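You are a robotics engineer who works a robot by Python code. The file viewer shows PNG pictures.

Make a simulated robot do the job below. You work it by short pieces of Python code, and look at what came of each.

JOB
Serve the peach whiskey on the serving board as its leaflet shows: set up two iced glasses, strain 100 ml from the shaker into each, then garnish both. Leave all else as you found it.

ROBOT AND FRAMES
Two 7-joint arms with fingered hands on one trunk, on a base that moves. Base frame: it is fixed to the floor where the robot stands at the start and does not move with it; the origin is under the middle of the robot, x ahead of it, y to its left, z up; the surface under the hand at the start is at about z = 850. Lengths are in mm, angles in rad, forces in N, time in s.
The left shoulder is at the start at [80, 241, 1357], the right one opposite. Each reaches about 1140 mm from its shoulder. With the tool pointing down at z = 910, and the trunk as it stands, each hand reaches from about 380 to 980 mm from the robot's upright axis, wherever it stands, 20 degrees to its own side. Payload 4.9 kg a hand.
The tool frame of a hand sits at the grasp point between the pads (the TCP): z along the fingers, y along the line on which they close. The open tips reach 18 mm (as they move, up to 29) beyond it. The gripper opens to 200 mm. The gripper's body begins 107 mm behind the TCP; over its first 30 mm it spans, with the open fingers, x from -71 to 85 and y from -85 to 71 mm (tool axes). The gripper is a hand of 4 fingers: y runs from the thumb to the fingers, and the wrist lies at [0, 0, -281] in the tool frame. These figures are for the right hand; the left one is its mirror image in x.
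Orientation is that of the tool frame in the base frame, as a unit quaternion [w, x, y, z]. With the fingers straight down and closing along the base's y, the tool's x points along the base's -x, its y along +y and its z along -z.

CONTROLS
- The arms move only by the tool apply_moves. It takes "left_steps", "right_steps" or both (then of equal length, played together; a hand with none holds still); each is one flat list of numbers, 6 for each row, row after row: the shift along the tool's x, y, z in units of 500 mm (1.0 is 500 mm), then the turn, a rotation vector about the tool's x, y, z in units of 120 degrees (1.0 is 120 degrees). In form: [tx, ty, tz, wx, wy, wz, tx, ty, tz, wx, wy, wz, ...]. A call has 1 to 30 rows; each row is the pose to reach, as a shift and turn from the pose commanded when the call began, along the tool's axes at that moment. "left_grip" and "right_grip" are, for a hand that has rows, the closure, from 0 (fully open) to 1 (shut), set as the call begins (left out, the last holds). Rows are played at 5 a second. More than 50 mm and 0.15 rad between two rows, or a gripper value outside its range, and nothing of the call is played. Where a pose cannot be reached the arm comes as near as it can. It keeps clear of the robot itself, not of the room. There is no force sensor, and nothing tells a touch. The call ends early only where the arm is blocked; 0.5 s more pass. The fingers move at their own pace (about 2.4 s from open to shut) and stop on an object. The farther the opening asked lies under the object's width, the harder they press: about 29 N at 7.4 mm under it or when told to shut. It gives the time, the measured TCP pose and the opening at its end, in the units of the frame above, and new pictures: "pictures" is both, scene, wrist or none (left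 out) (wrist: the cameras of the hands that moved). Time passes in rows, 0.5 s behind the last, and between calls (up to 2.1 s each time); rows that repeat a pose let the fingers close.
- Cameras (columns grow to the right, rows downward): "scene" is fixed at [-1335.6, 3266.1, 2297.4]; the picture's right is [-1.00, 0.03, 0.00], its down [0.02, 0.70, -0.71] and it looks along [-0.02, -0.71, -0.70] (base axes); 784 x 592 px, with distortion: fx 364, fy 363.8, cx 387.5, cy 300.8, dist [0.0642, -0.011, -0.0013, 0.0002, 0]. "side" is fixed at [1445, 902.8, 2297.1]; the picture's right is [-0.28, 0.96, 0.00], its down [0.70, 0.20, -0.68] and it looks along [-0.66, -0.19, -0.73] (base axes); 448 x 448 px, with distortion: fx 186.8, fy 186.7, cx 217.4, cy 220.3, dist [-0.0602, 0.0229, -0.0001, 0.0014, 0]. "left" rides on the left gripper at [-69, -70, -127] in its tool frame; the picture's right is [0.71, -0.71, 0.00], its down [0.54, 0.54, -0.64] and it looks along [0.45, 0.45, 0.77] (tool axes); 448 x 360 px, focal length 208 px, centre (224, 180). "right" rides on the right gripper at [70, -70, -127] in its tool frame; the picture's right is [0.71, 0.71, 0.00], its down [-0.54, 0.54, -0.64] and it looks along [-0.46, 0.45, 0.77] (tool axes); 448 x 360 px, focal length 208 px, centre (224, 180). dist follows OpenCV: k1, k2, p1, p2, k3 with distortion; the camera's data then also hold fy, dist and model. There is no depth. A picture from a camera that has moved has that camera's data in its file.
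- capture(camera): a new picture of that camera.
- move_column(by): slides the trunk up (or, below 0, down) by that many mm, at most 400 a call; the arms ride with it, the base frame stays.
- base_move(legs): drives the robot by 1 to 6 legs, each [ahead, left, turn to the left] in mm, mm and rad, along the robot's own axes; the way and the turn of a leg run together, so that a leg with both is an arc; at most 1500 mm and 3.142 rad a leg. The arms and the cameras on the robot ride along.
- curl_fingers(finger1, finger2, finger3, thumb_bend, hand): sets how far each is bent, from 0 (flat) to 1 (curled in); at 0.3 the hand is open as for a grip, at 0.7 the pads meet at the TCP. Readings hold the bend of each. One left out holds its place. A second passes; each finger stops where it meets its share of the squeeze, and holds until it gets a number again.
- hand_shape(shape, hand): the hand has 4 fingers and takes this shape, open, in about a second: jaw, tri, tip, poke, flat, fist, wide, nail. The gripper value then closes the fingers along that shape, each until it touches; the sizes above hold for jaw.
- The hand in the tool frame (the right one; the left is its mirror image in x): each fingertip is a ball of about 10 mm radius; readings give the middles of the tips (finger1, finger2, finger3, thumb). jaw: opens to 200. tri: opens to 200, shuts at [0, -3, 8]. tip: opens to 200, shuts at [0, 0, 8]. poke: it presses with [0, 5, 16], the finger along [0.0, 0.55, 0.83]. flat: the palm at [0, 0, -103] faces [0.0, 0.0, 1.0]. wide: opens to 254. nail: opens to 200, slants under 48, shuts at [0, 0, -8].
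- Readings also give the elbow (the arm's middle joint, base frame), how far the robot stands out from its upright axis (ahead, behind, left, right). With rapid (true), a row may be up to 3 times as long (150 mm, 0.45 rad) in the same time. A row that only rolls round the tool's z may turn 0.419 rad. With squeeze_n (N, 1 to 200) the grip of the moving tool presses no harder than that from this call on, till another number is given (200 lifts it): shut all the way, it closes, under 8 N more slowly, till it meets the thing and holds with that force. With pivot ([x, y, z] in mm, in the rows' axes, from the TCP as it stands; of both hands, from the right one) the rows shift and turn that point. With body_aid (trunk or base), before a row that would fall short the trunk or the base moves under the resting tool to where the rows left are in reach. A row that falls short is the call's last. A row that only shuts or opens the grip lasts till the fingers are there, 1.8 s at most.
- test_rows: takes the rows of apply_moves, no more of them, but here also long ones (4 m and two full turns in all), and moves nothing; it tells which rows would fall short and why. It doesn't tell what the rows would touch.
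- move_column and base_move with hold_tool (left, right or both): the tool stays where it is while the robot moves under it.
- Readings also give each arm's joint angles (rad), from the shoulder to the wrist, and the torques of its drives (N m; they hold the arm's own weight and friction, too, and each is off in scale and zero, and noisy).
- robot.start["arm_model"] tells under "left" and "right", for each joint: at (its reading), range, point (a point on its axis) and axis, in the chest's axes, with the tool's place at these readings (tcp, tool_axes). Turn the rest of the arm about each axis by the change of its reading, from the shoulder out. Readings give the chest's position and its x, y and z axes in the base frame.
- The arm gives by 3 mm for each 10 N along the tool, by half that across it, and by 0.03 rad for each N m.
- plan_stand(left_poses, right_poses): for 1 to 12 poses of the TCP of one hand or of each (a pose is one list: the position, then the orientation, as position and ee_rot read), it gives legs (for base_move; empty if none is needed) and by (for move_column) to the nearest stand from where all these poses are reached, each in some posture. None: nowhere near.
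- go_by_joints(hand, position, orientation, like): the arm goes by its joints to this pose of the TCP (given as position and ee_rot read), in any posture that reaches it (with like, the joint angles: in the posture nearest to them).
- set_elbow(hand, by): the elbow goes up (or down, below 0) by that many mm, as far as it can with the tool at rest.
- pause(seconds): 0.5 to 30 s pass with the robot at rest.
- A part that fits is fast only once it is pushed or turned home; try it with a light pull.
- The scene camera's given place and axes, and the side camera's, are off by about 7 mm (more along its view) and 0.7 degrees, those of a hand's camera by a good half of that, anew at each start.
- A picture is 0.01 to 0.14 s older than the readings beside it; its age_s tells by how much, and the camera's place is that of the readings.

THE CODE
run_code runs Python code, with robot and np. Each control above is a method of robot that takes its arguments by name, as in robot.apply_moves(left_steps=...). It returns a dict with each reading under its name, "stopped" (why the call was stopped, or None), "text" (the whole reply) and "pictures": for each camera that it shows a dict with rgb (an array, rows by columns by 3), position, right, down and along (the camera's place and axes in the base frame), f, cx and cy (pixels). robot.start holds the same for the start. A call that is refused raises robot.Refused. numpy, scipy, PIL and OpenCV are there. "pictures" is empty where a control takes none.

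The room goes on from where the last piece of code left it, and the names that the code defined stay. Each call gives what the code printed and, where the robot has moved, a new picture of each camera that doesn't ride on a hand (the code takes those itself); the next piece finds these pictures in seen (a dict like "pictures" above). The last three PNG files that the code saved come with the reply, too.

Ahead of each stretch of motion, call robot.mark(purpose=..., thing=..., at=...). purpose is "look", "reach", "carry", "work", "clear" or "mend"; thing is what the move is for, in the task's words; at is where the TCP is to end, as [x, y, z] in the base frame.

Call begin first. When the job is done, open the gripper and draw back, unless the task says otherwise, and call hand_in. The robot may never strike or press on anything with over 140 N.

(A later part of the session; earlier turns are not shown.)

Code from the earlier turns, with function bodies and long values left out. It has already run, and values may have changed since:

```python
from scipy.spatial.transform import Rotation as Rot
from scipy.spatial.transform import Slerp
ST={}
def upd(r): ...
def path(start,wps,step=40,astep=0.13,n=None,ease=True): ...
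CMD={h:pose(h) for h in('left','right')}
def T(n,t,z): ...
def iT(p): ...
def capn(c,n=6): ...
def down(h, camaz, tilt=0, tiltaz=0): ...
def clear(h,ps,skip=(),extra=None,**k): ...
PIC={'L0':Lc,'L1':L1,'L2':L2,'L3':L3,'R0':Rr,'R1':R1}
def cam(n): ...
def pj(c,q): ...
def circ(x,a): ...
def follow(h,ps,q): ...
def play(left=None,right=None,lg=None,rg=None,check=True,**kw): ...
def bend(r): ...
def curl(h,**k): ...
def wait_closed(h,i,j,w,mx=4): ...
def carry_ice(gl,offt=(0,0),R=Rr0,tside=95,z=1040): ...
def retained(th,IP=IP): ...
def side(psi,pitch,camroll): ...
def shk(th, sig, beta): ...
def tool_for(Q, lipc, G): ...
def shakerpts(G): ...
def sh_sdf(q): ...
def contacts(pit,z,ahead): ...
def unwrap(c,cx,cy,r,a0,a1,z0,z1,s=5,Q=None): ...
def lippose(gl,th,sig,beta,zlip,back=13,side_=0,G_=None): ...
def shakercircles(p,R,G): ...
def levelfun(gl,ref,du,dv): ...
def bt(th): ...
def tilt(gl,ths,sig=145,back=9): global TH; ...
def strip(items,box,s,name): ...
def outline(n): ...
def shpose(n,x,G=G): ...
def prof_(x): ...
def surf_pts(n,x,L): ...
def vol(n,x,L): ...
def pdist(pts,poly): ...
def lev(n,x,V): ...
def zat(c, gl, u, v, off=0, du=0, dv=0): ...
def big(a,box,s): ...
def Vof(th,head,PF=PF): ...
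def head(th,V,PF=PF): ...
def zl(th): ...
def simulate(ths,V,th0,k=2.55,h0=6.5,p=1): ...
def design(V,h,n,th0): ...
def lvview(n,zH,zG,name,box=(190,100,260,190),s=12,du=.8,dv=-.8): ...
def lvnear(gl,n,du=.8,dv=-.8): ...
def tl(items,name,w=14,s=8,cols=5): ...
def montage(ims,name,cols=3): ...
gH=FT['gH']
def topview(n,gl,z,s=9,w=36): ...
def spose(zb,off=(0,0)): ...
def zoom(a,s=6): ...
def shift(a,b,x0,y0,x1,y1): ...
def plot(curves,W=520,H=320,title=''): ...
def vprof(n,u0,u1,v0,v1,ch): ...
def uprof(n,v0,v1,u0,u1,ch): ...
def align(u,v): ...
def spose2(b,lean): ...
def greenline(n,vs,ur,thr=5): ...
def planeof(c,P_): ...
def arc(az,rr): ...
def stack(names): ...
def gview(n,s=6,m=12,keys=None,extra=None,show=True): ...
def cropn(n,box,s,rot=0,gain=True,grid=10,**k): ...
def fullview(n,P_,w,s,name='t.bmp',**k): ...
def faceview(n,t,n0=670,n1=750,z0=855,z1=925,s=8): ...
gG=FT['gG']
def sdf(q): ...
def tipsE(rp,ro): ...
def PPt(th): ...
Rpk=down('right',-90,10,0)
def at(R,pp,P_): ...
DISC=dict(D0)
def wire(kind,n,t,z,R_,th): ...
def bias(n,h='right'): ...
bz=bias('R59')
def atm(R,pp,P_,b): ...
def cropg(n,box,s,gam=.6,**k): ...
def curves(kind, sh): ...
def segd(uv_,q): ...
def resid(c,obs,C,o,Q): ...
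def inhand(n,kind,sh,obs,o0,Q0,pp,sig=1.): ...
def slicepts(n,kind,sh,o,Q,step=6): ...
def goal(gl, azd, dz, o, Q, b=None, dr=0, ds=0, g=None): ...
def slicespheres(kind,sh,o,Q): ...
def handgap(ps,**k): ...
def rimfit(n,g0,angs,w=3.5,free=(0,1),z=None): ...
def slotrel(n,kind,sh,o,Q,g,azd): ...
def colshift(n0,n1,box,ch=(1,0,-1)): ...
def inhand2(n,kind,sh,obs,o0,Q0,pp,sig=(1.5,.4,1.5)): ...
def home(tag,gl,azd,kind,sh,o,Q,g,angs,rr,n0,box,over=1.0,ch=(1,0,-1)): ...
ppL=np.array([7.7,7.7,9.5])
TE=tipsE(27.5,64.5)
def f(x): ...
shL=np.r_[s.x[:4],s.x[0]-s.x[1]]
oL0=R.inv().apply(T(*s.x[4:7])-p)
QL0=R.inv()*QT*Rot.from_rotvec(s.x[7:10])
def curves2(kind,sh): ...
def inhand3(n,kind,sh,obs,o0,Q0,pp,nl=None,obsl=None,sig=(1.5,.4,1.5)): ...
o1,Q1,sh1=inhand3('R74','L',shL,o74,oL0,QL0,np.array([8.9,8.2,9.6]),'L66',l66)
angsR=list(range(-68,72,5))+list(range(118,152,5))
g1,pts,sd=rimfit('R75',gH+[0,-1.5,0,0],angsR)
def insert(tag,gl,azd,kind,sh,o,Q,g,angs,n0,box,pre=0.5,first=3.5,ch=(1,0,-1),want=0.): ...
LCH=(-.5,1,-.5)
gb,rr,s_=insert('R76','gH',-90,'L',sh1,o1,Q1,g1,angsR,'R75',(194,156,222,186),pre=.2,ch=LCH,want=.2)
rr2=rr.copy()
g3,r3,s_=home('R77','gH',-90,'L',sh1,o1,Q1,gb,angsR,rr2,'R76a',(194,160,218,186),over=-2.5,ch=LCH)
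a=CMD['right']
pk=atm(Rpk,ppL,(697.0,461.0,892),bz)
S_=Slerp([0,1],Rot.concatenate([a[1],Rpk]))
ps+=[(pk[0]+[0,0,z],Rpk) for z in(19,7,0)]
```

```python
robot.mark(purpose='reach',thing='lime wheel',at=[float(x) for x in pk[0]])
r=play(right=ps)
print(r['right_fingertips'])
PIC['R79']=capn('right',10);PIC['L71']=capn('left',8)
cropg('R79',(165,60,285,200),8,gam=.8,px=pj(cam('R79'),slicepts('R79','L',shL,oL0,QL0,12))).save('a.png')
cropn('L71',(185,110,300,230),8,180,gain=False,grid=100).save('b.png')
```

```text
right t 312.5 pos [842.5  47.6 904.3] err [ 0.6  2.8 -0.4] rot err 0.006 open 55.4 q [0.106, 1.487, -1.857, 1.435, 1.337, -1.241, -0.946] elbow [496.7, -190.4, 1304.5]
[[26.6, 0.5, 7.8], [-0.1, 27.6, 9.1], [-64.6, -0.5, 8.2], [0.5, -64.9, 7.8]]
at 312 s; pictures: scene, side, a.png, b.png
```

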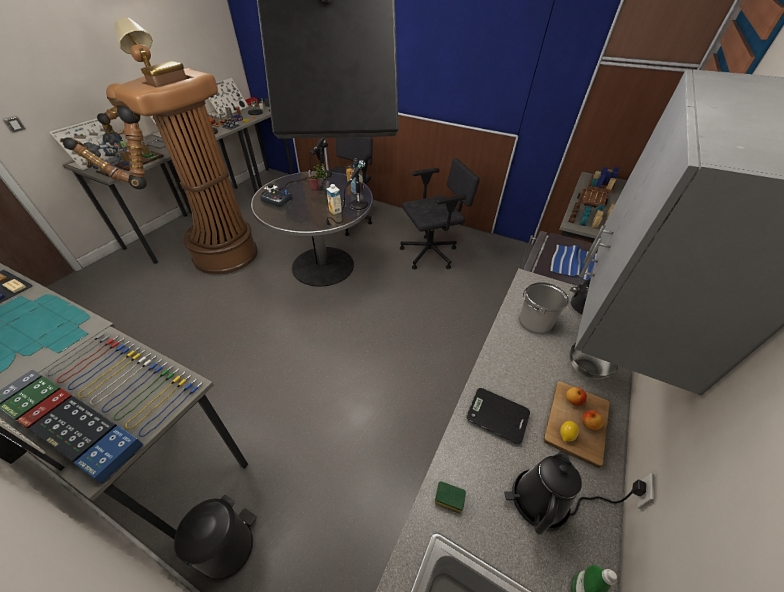

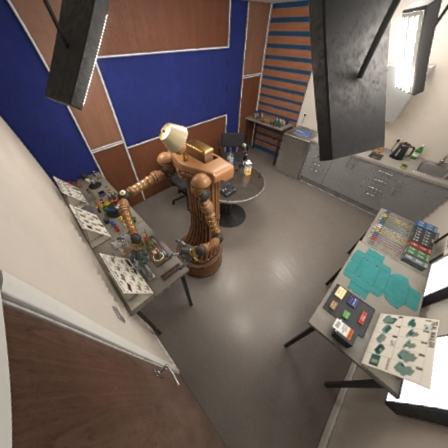

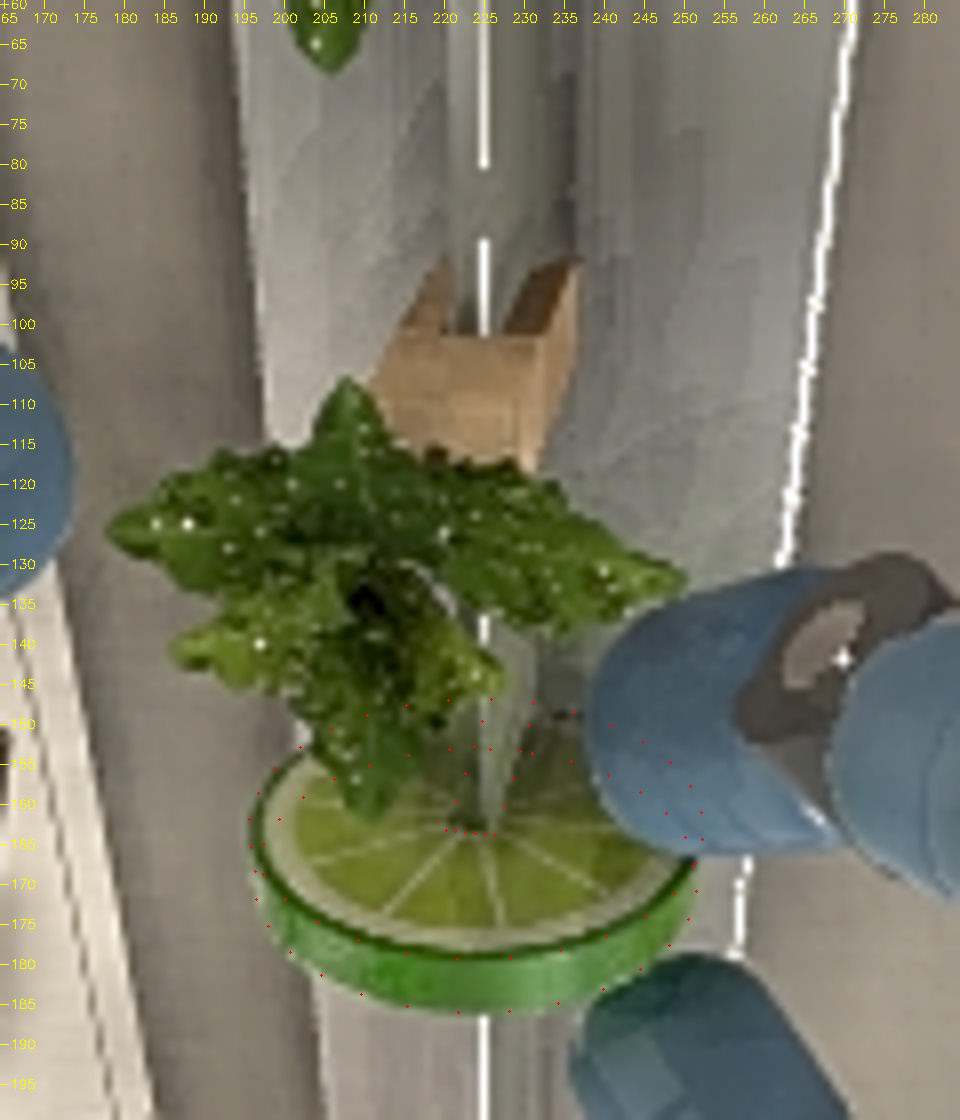

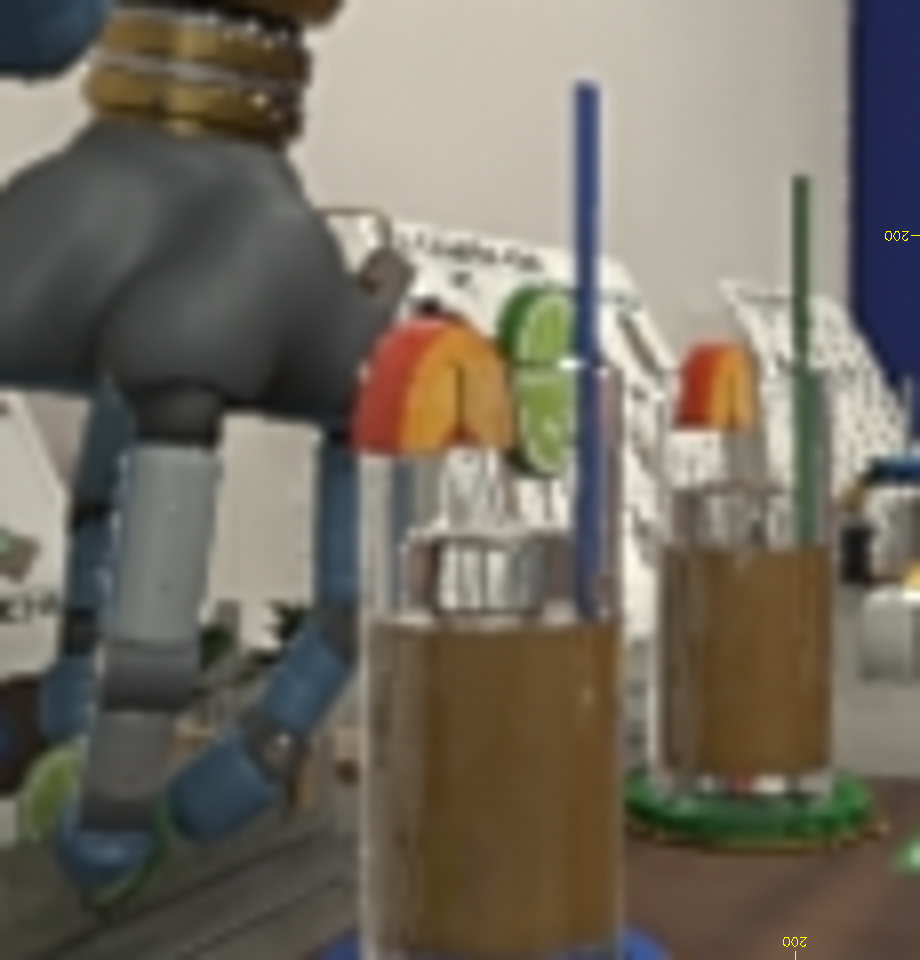

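```python
r=curl('right',finger1=bend(11.3),finger2=bend(11.3))
F=np.array(r['right_fingertips'])
if max(F[0,0],F[1,1])>17.3:
    r=upd(robot.pause(seconds=0.7));print(r['right_fingertips'])
a=CMD['right'];DISC.pop('L2')
robot.mark(purpose='carry',thing='lime wheel onto the guest glass',at=[float(x) for x in T(gG[0],gG[1]-33,1033)])
r=play(right=[(a[0]+[0,0,z],a[1]) for z in(1,5,13,25,42,62,80,90)]);print(r['right_fingertips'])
PIC['R80']=capn('right',14);PIC['L72']=capn('left',10)
cropg('R80',(188,135,268,195),17,gam=.8,px=pj(cam('R80'),slicepts('R80','L',sh1,o1,Q1,12))).save('a.png')
u,v=pj(cam('L72'),slicepts('R80','L',sh1,o1,Q1,12)).mean(0).astype(int)
cropn('L72',(u-25,v-22,u+25,v+22),16,0,gain=True,grid=5,px=pj(cam('L72'),slicepts('R80','L',sh1,o1,Q1,12))+[.8,-.8]).save('b.png');print(u-25,v-22)
```

```text
313.7 None [0.65, 0.65, 0.48, 0.48] [[20.7, -0.2, 8.7], [0.0, 22.7, 9.3], [-64.6, -0.5, 8.2], [0.5, -64.9, 7.8]]
[[17.7, 0.2, 9.2], [0.1, 17.8, 9.0], [-64.6, -0.5, 8.2], [0.5, -64.9, 7.8]]
right t 316.5 pos [843.   46.3 995.6] err [1.1 1.5 0.9] rot err 0.006 open 51.4 q [0.133, 1.59, -1.778, 1.497, 1.424, -1.332, -0.951] elbow [493.1, -201.8, 1360.0]
[[15.0, -0.3, 10.4], [-1.2, 15.9, 10.8], [-64.6, -0.5, 8.2], [0.5, -64.9, 7.8]]
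262 143
at 316 s; pictures: scene, side, a.png, b.png
```

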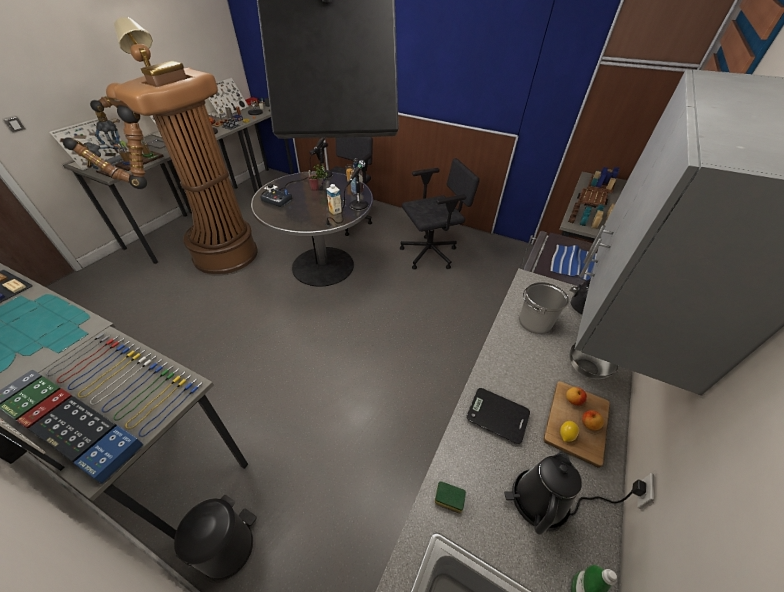

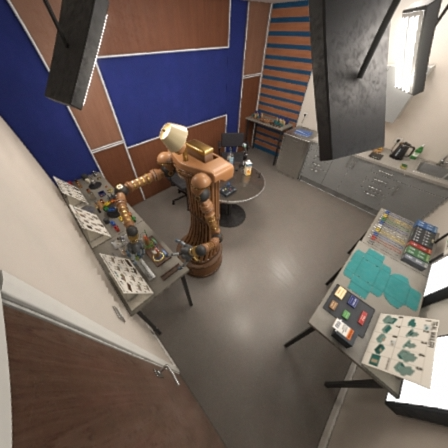

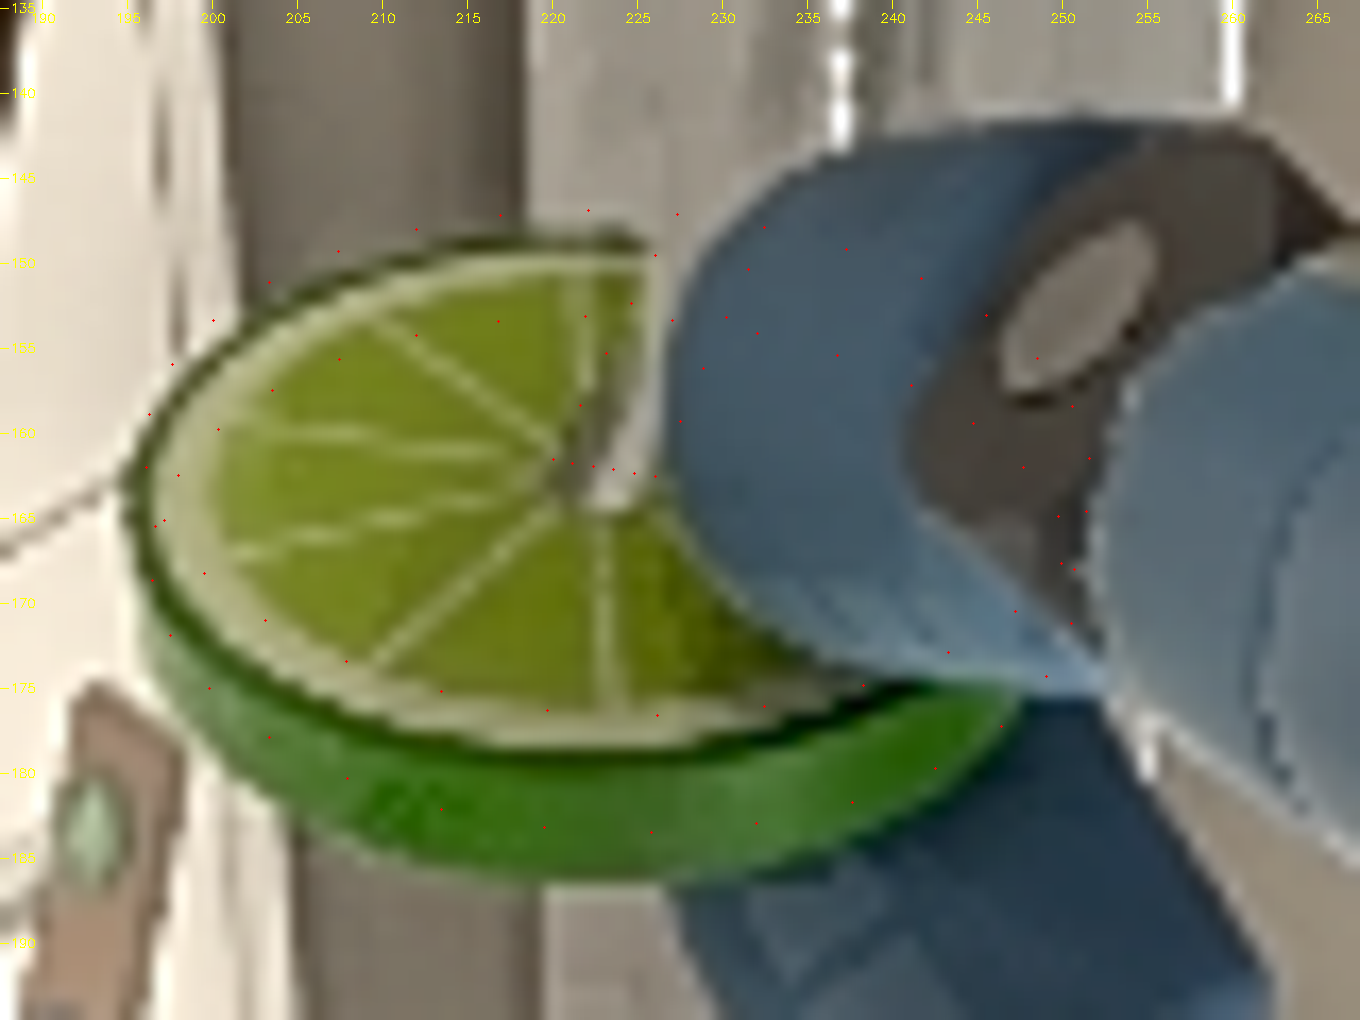

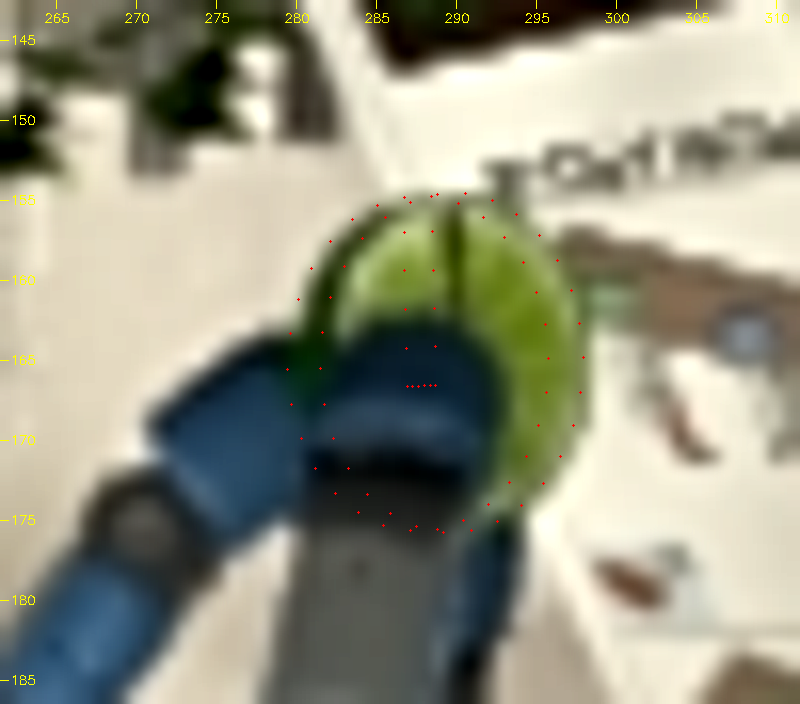

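```python
o80=dict(near=[(221.6,147.9),(213.4,148.7),(205.1,151.4),(198.1,156.7),(194.7,163.3),(198.1,170.7),(206.3,176.4),(215.7,179.2),(224,179.6),(233.4,178.1),(240.7,175.4)],far=[(196.3,174.5),(204,182.3),(214,185.9),(222.8,186.6),(236.3,184.4),(245.7,178.9)],tf=[(219,164.2)],tp=[(224.7,164.7)],sf=[(223.3,154.8),(225.6,148.3)])
l72=dict(far=[(289.9,154.4),(295.3,157),(298.4,164.4),(296.5,171.9)],near=[(282.8,156.9),(280.4,161.9)],scf=[(289.8,155.9),(289.9,161.6)])
o2,Q2,sh2=inhand3('R80','L',sh1,o80,o1,Q1,np.array([6.9,7.8,10.6]),'L72',l72);print(sh2)
EX=slicespheres('L',sh2,o2,Q2)
hv=goal('gG',-90,sh2[4]+7,o2,Q2,dr=2);print(iT(hv[0]),iT(hv[1].apply([0,0,1])),clear('right',[hv],extra=EX),clear('right',[goal('gG',-90,0,o2,Q2)]))
a=CMD['right'];S_=Slerp([0,1],Rot.concatenate([a[1],hv[1]]))
ps=path(a,[(T(695,425,1050),S_(.15)),(T(655,340,1110),S_(.6)),(hv[0]+T(30,-12,60),S_(.97)),(hv[0]+T(3,-8,36),hv[1]),(hv[0]+[0,0,14],hv[1]),hv],step=32)
for p_ in ps:print(np.round(iT(p_[0])),clear('right',[p_],extra=EX))
q=follow('right',ps,ST['right_joint angles'])
assert handgap(ps)>25 and min(v[0] for v in clear('right',ps[:-2],extra=EX).values())>6 and min(v[0] for v in clear('right',ps[-2:],extra=EX).values())>2
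r=play(right=ps);print(r['right_fingertips'])
PIC['R81']=capn('right',12);PIC['L73']=capn('left',8)
print('slice shift',colshift('R80','R81',(194,160,222,188),LCH))
for free in((0,1),(0,1,2)):
    g1,pts,sd=rimfit('R81',gG+[0,-1.5,0,0],angsR,free=free);print(g1,len(pts),round(sd,2),slotrel('R81','L',sh2,o2,Q2,g1,-90))
g1,pts,sd=rimfit('R81',gG+[0,-1.5,0,0],angsR)
cropg('R81',(160,108,265,195),12,gam=.8,px=np.vstack([pts,pj(cam('R81'),slicepts('R81','L',sh2,o2,Q2,12))]),circles=[g1]).save('a.png')
cropn('L73',(180,165,235,215),14,180,gain=False,grid=100,px=pj(cam('L73'),np.vstack([slicepts('R81','L',sh2,o2,Q2,12)-(g1[:3]-gG[:3]),circ(gG,np.radians(np.arange(0,360,10.)))]))+[.8,-.8]).save('b.png')
```

```text
shift [-1.4  0.2 -1.4] tilt,roll,yaw [-2.4 -0.6  1.6] scale 0.001 Loff [-0.4 -0.2 -1.4] res [ 0.1  0.2  0.2 -0.2  0.1 -0.5 -0.3  0.  -0.1 -0.3 -0.4  0.1  0.3  0.4
  0.3  0.2  0.  -0.1 -0.4  0.2 -0.1  0.4 -0.2 -0.1 -0.   0.   0.1 -0.
  0.4 -0.  -0.2] [0.3 0.4 0.9]
[23.8 -3.1  6.8  2.6 26.9]
[ 566.   277.3 1063.2] [ 0.   0.2 -1. ] {'glassG': (8, 0), 'strawG': (3, 0), 'PG': (25, 0)} {'glassG': (3, 0), 'strawG': (3, 0), 'PG': (28, 0)}
[ 704.  450. 1012.] {'M1': (27, 0)}
[ 698.  434. 1039.] {'M1': (48, 0)}
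[ 693.  419. 1056.] {}
[ 687.  404. 1071.] {}
[ 680.  389. 1083.] {}
[ 674.  374. 1094.] {}
[ 666.  359. 1102.] {}
[ 658.  345. 1109.] {}
[ 648.  329. 1113.] {}
[ 637.  311. 1117.] {}
[ 625.  293. 1120.] {'strawG': (58, 0)}
[ 611.  277. 1122.] {'strawG': (42, 0)}
[ 596.  265. 1123.] {'strawG': (35, 0)}
[ 572.  267. 1104.] {'glassG': (50, 0), 'strawG': (17, 0)}
[ 566.  277. 1077.] {'glassG': (22, 0), 'strawG': (3, 0), 'PG': (34, 0)}
[ 566.  277. 1063.] {'glassG': (8, 0), 'strawG': (3, 0), 'PG': (25, 0)}
[0.76, 1.58, -1.62, 2.11, 1.59, -1.29, -2.58] err 0.000 elbow [ 433. -180. 1360.] wrist [ 563.  213. 1336.]
right t 320.5 pos [ 628.8  -40.3 1064.4] err [-0.1  2.5  1.2] rot err 0.005 open 51.4 q [0.744, 1.592, -1.625, 2.117, 1.593, -1.288, -2.546] elbow [288.5, -377.3, 1361.7]
[[15.0, -0.3, 10.4], [-1.2, 15.9, 10.8], [-64.6, -0.5, 8.2], [0.5, -64.9, 7.8]]
slice shift [-0.1 -0.3]
[ 565.   310.6 1017.3   28.3] 35 0.21 (array([[-0.8, -1. ,  5.1],
       [-0.9, -0.9, 32. ]]), array([ 0.1,  0.3, -0.3]))
[ 565.5  310.1 1018.5   28.3] 35 0.19 (array([[-1.3, -1.5,  3.9],
       [-1.5, -1.5, 30.8]]), array([ 0.1,  0.3, -0.3]))
at 321 s; pictures: scene, side, a.png, b.png
```

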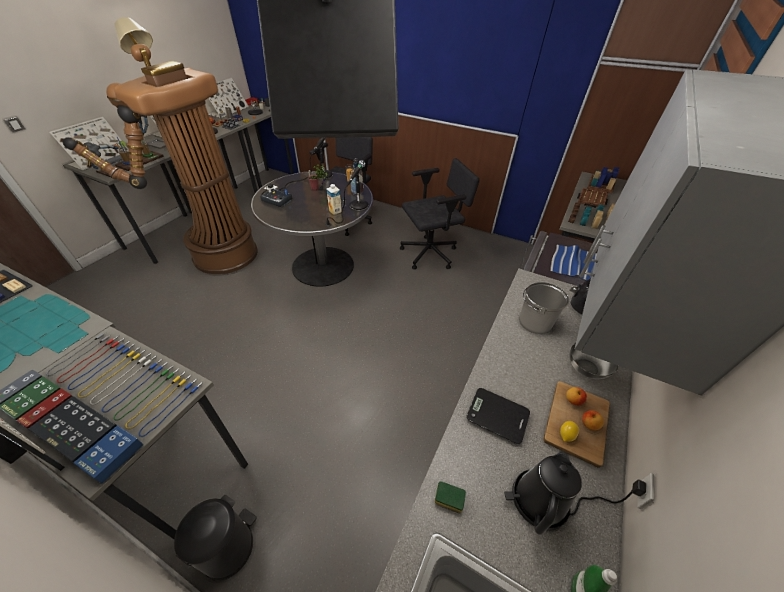

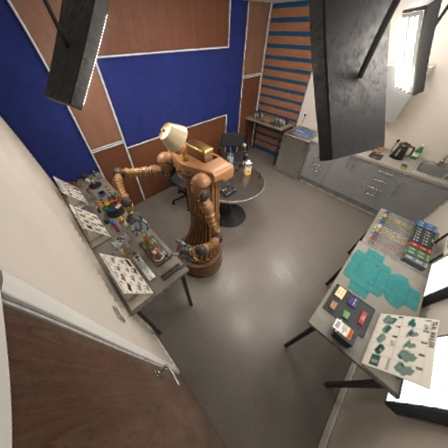

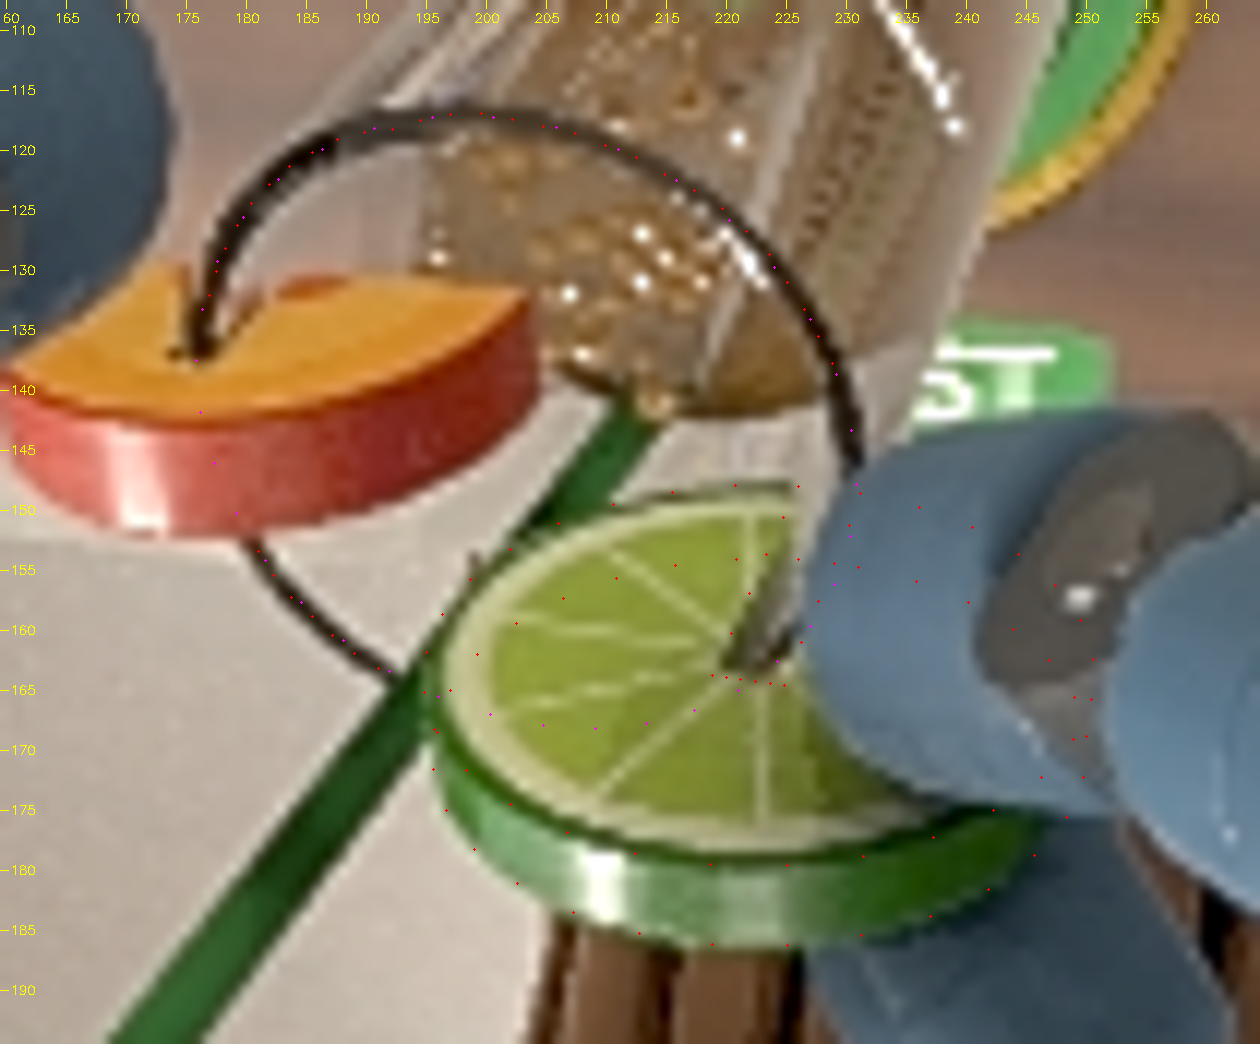

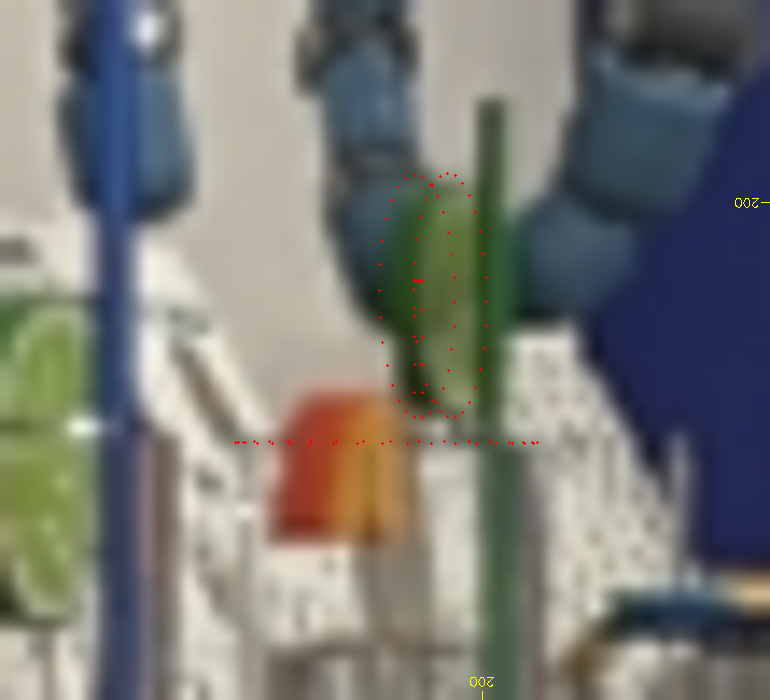

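```python
gb,rr,s_=insert('R82','gG',-90,'L',sh2,o2,Q2,g1,angsR,'R81',(194,160,222,188),pre=0,ch=LCH,want=.3)
montage([cropg(n,(190,130,245,190),12,gam=.8,px=pj(cam(n),slicepts(n,'L',sh2,o2,Q2,12)),circles=[gb]) for n in('R82a','R82b') if n in PIC],'a.png',2)
if s_ is not None and np.abs(s_).max()<.6 and abs(rr[0,0]-.2)<1.3:
    rr2=rr.copy();rr2[0,0]=(rr[0,0]-.2)*.6
    g3,r3,s_=home('R83','gG',-90,'L',sh2,o2,Q2,gb,angsR,rr2,'R82a',(196,168,218,188),over=-1.8,ch=LCH)
    cropg('R83',(160,125,265,200),11,gam=.8,px=pj(cam('R83'),slicepts('R83','L',sh2,o2,Q2,12)),circles=[g3]).save('b.png')
PIC['L74']=capn('left',8);cropn('L74',(180,160,245,215),12,180,gain=False,grid=100).save('c.png')
```

```text
right t 321.2 pos [ 628.8  -41.9 1061.7] err [-0.4  2.3  1.6] rot err 0.005 open 51.4 q [0.744, 1.588, -1.628, 2.114, 1.59, -1.286, -2.55] elbow [287.1, -378.7, 1359.5]
above [[ 0.1  0.4  3.7]
 [ 0.   0.4 30.7]] [ 0.2  0.2 -0.4] 0.24
right t 322.3 pos [ 629.9  -41.8 1053. ] err [0.7 2.4 0.2] rot err 0.005 open 51.4 q [0.744, 1.588, -1.644, 2.112, 1.581, -1.274, -2.552] elbow [288.1, -377.8, 1359.6]
entered [0.3 0.3] [[-0.2  0.8 -5.4]
 [-0.3  0.8 21.6]] 0.2
right t 323.7 pos [ 628.7  -40.8 1033.3] err [-0.4  3.5  0.2] rot err 0.005 open 51.4 q [0.742, 1.562, -1.674, 2.108, 1.543, -1.262, -2.548] elbow [289.3, -374.7, 1344.3]
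home [0.1 0. ] [[  0.9   1.1 -22.3]
 [  0.8   1.1   4.6]] 0.2
at 324 s; pictures: scene, side, a.png, b.png, c.png
```

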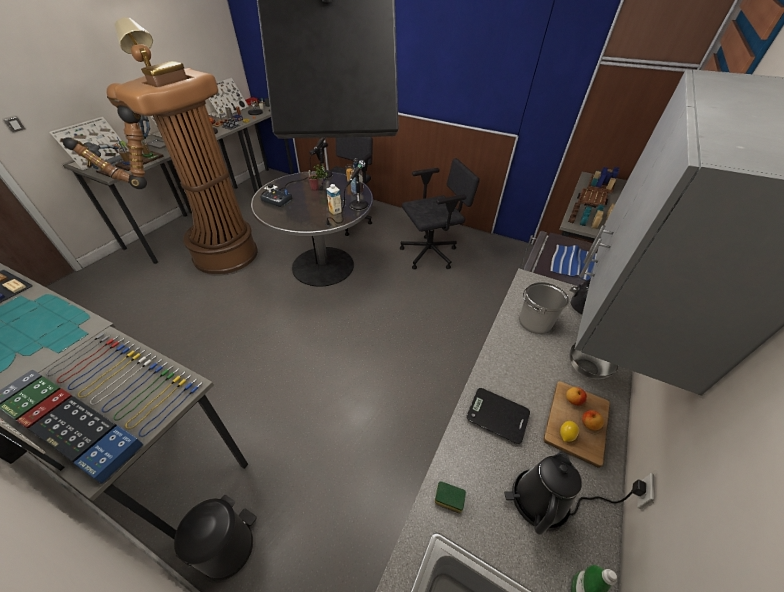

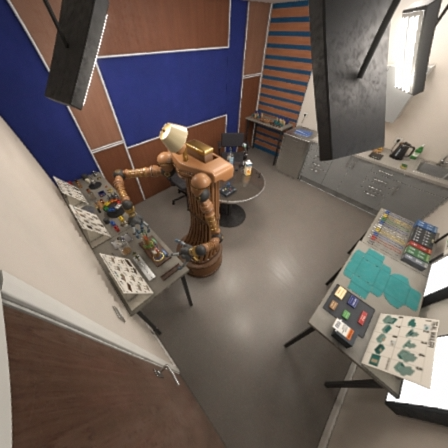

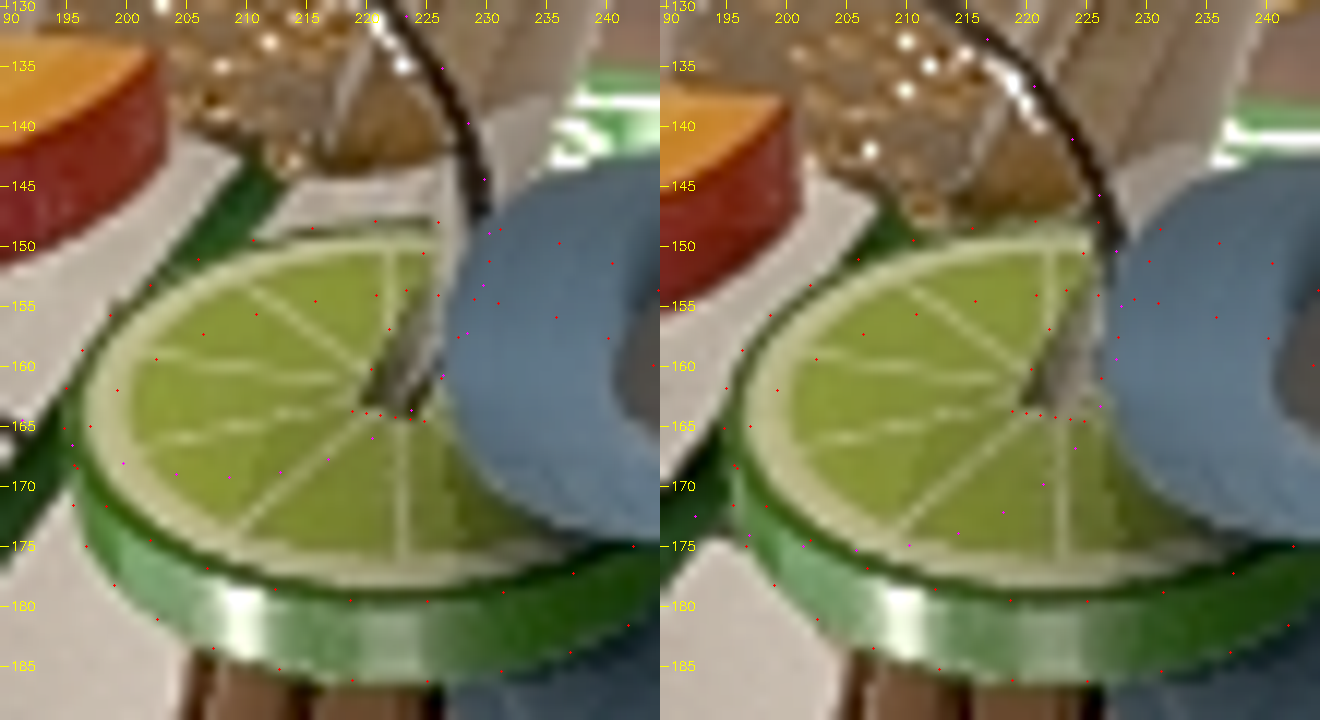

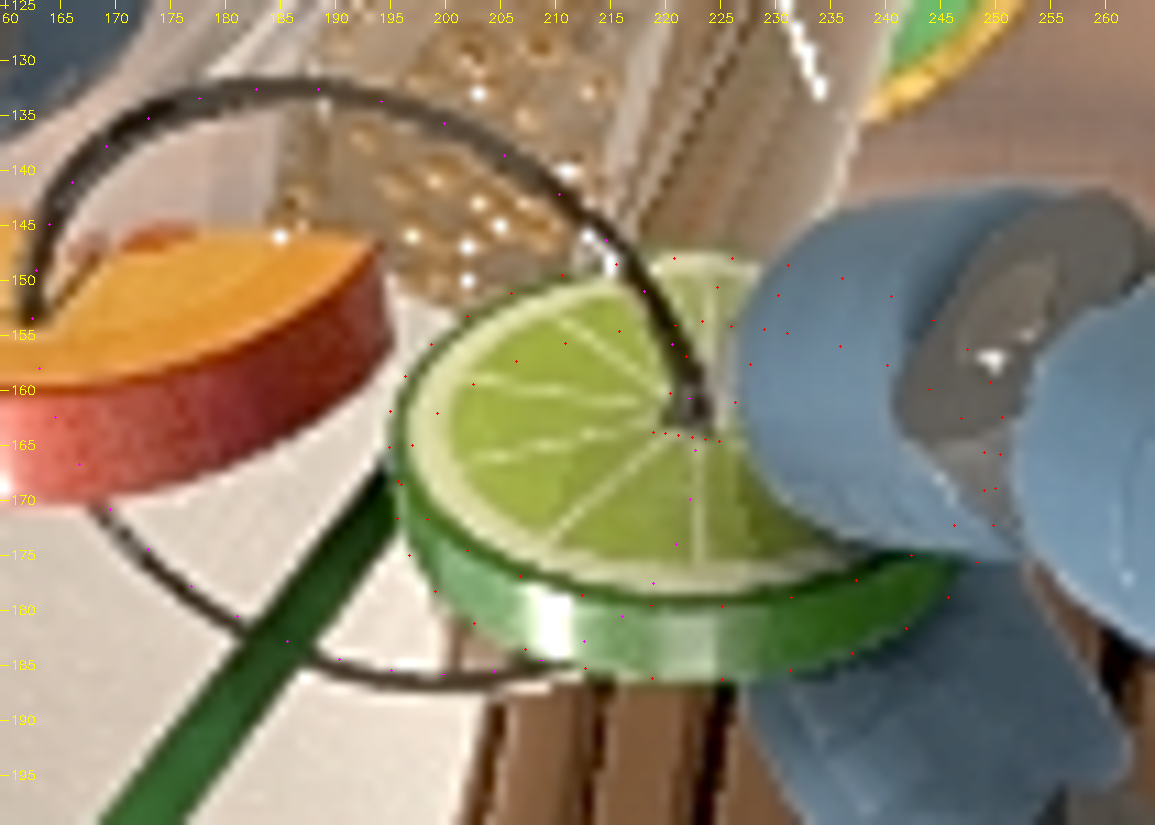

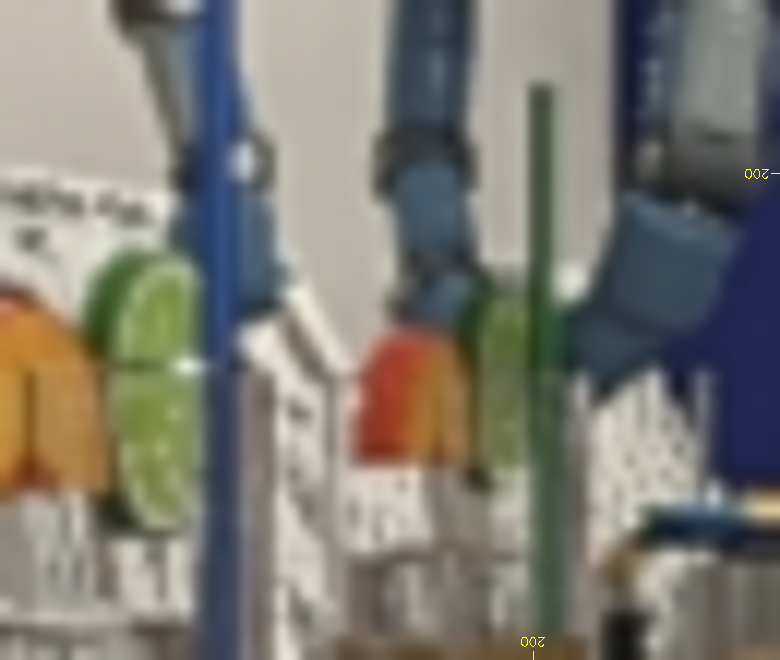

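```python
a=CMD['right']
r=play(right=[(a[0]+T(0,.3,-2.5),a[1])])
robot.mark(purpose='clear',thing='lime wheel',at=[float(x) for x in a[0]+[0,0,60]])
r=curl('right',finger1=bend(27),finger2=bend(27))
PIC['R84']=capn('right',8);cropg('R84',(150,125,265,205),10,gam=.8,px=pj(cam('R84'),slicepts('R84','L',sh2,o2,Q2,12))).save('a.png')
PIC['L75']=capn('left',8);cropn('L75',(180,160,245,215),12,180,gain=False,grid=100).save('b.png')
montage([cropg('R79',(200,85,245,130),14,gam=.8),cropg('R80',(200,5,260,70),10,gam=.8),cropg('Ls',(256,118,284,156),18,gam=.8).rotate(180)],'c.png',3)
```

```text
right t 324.1 pos [ 629.2  -43.1 1030.5] err [-0.   1.  -0.1] rot err 0.005 open 51.4 q [0.742, 1.559, -1.677, 2.108, 1.538, -1.26, -2.55] elbow [290.6, -376.3, 1345.9]
325.3 None [0.65, 0.65, 0.48, 0.48] [[21.4, 0.0, 9.9], [0.3, 21.7, 9.9], [-64.6, -0.5, 8.2], [0.5, -64.9, 7.8]]
at 325 s; pictures: scene, side, a.png, b.png, c.png
```

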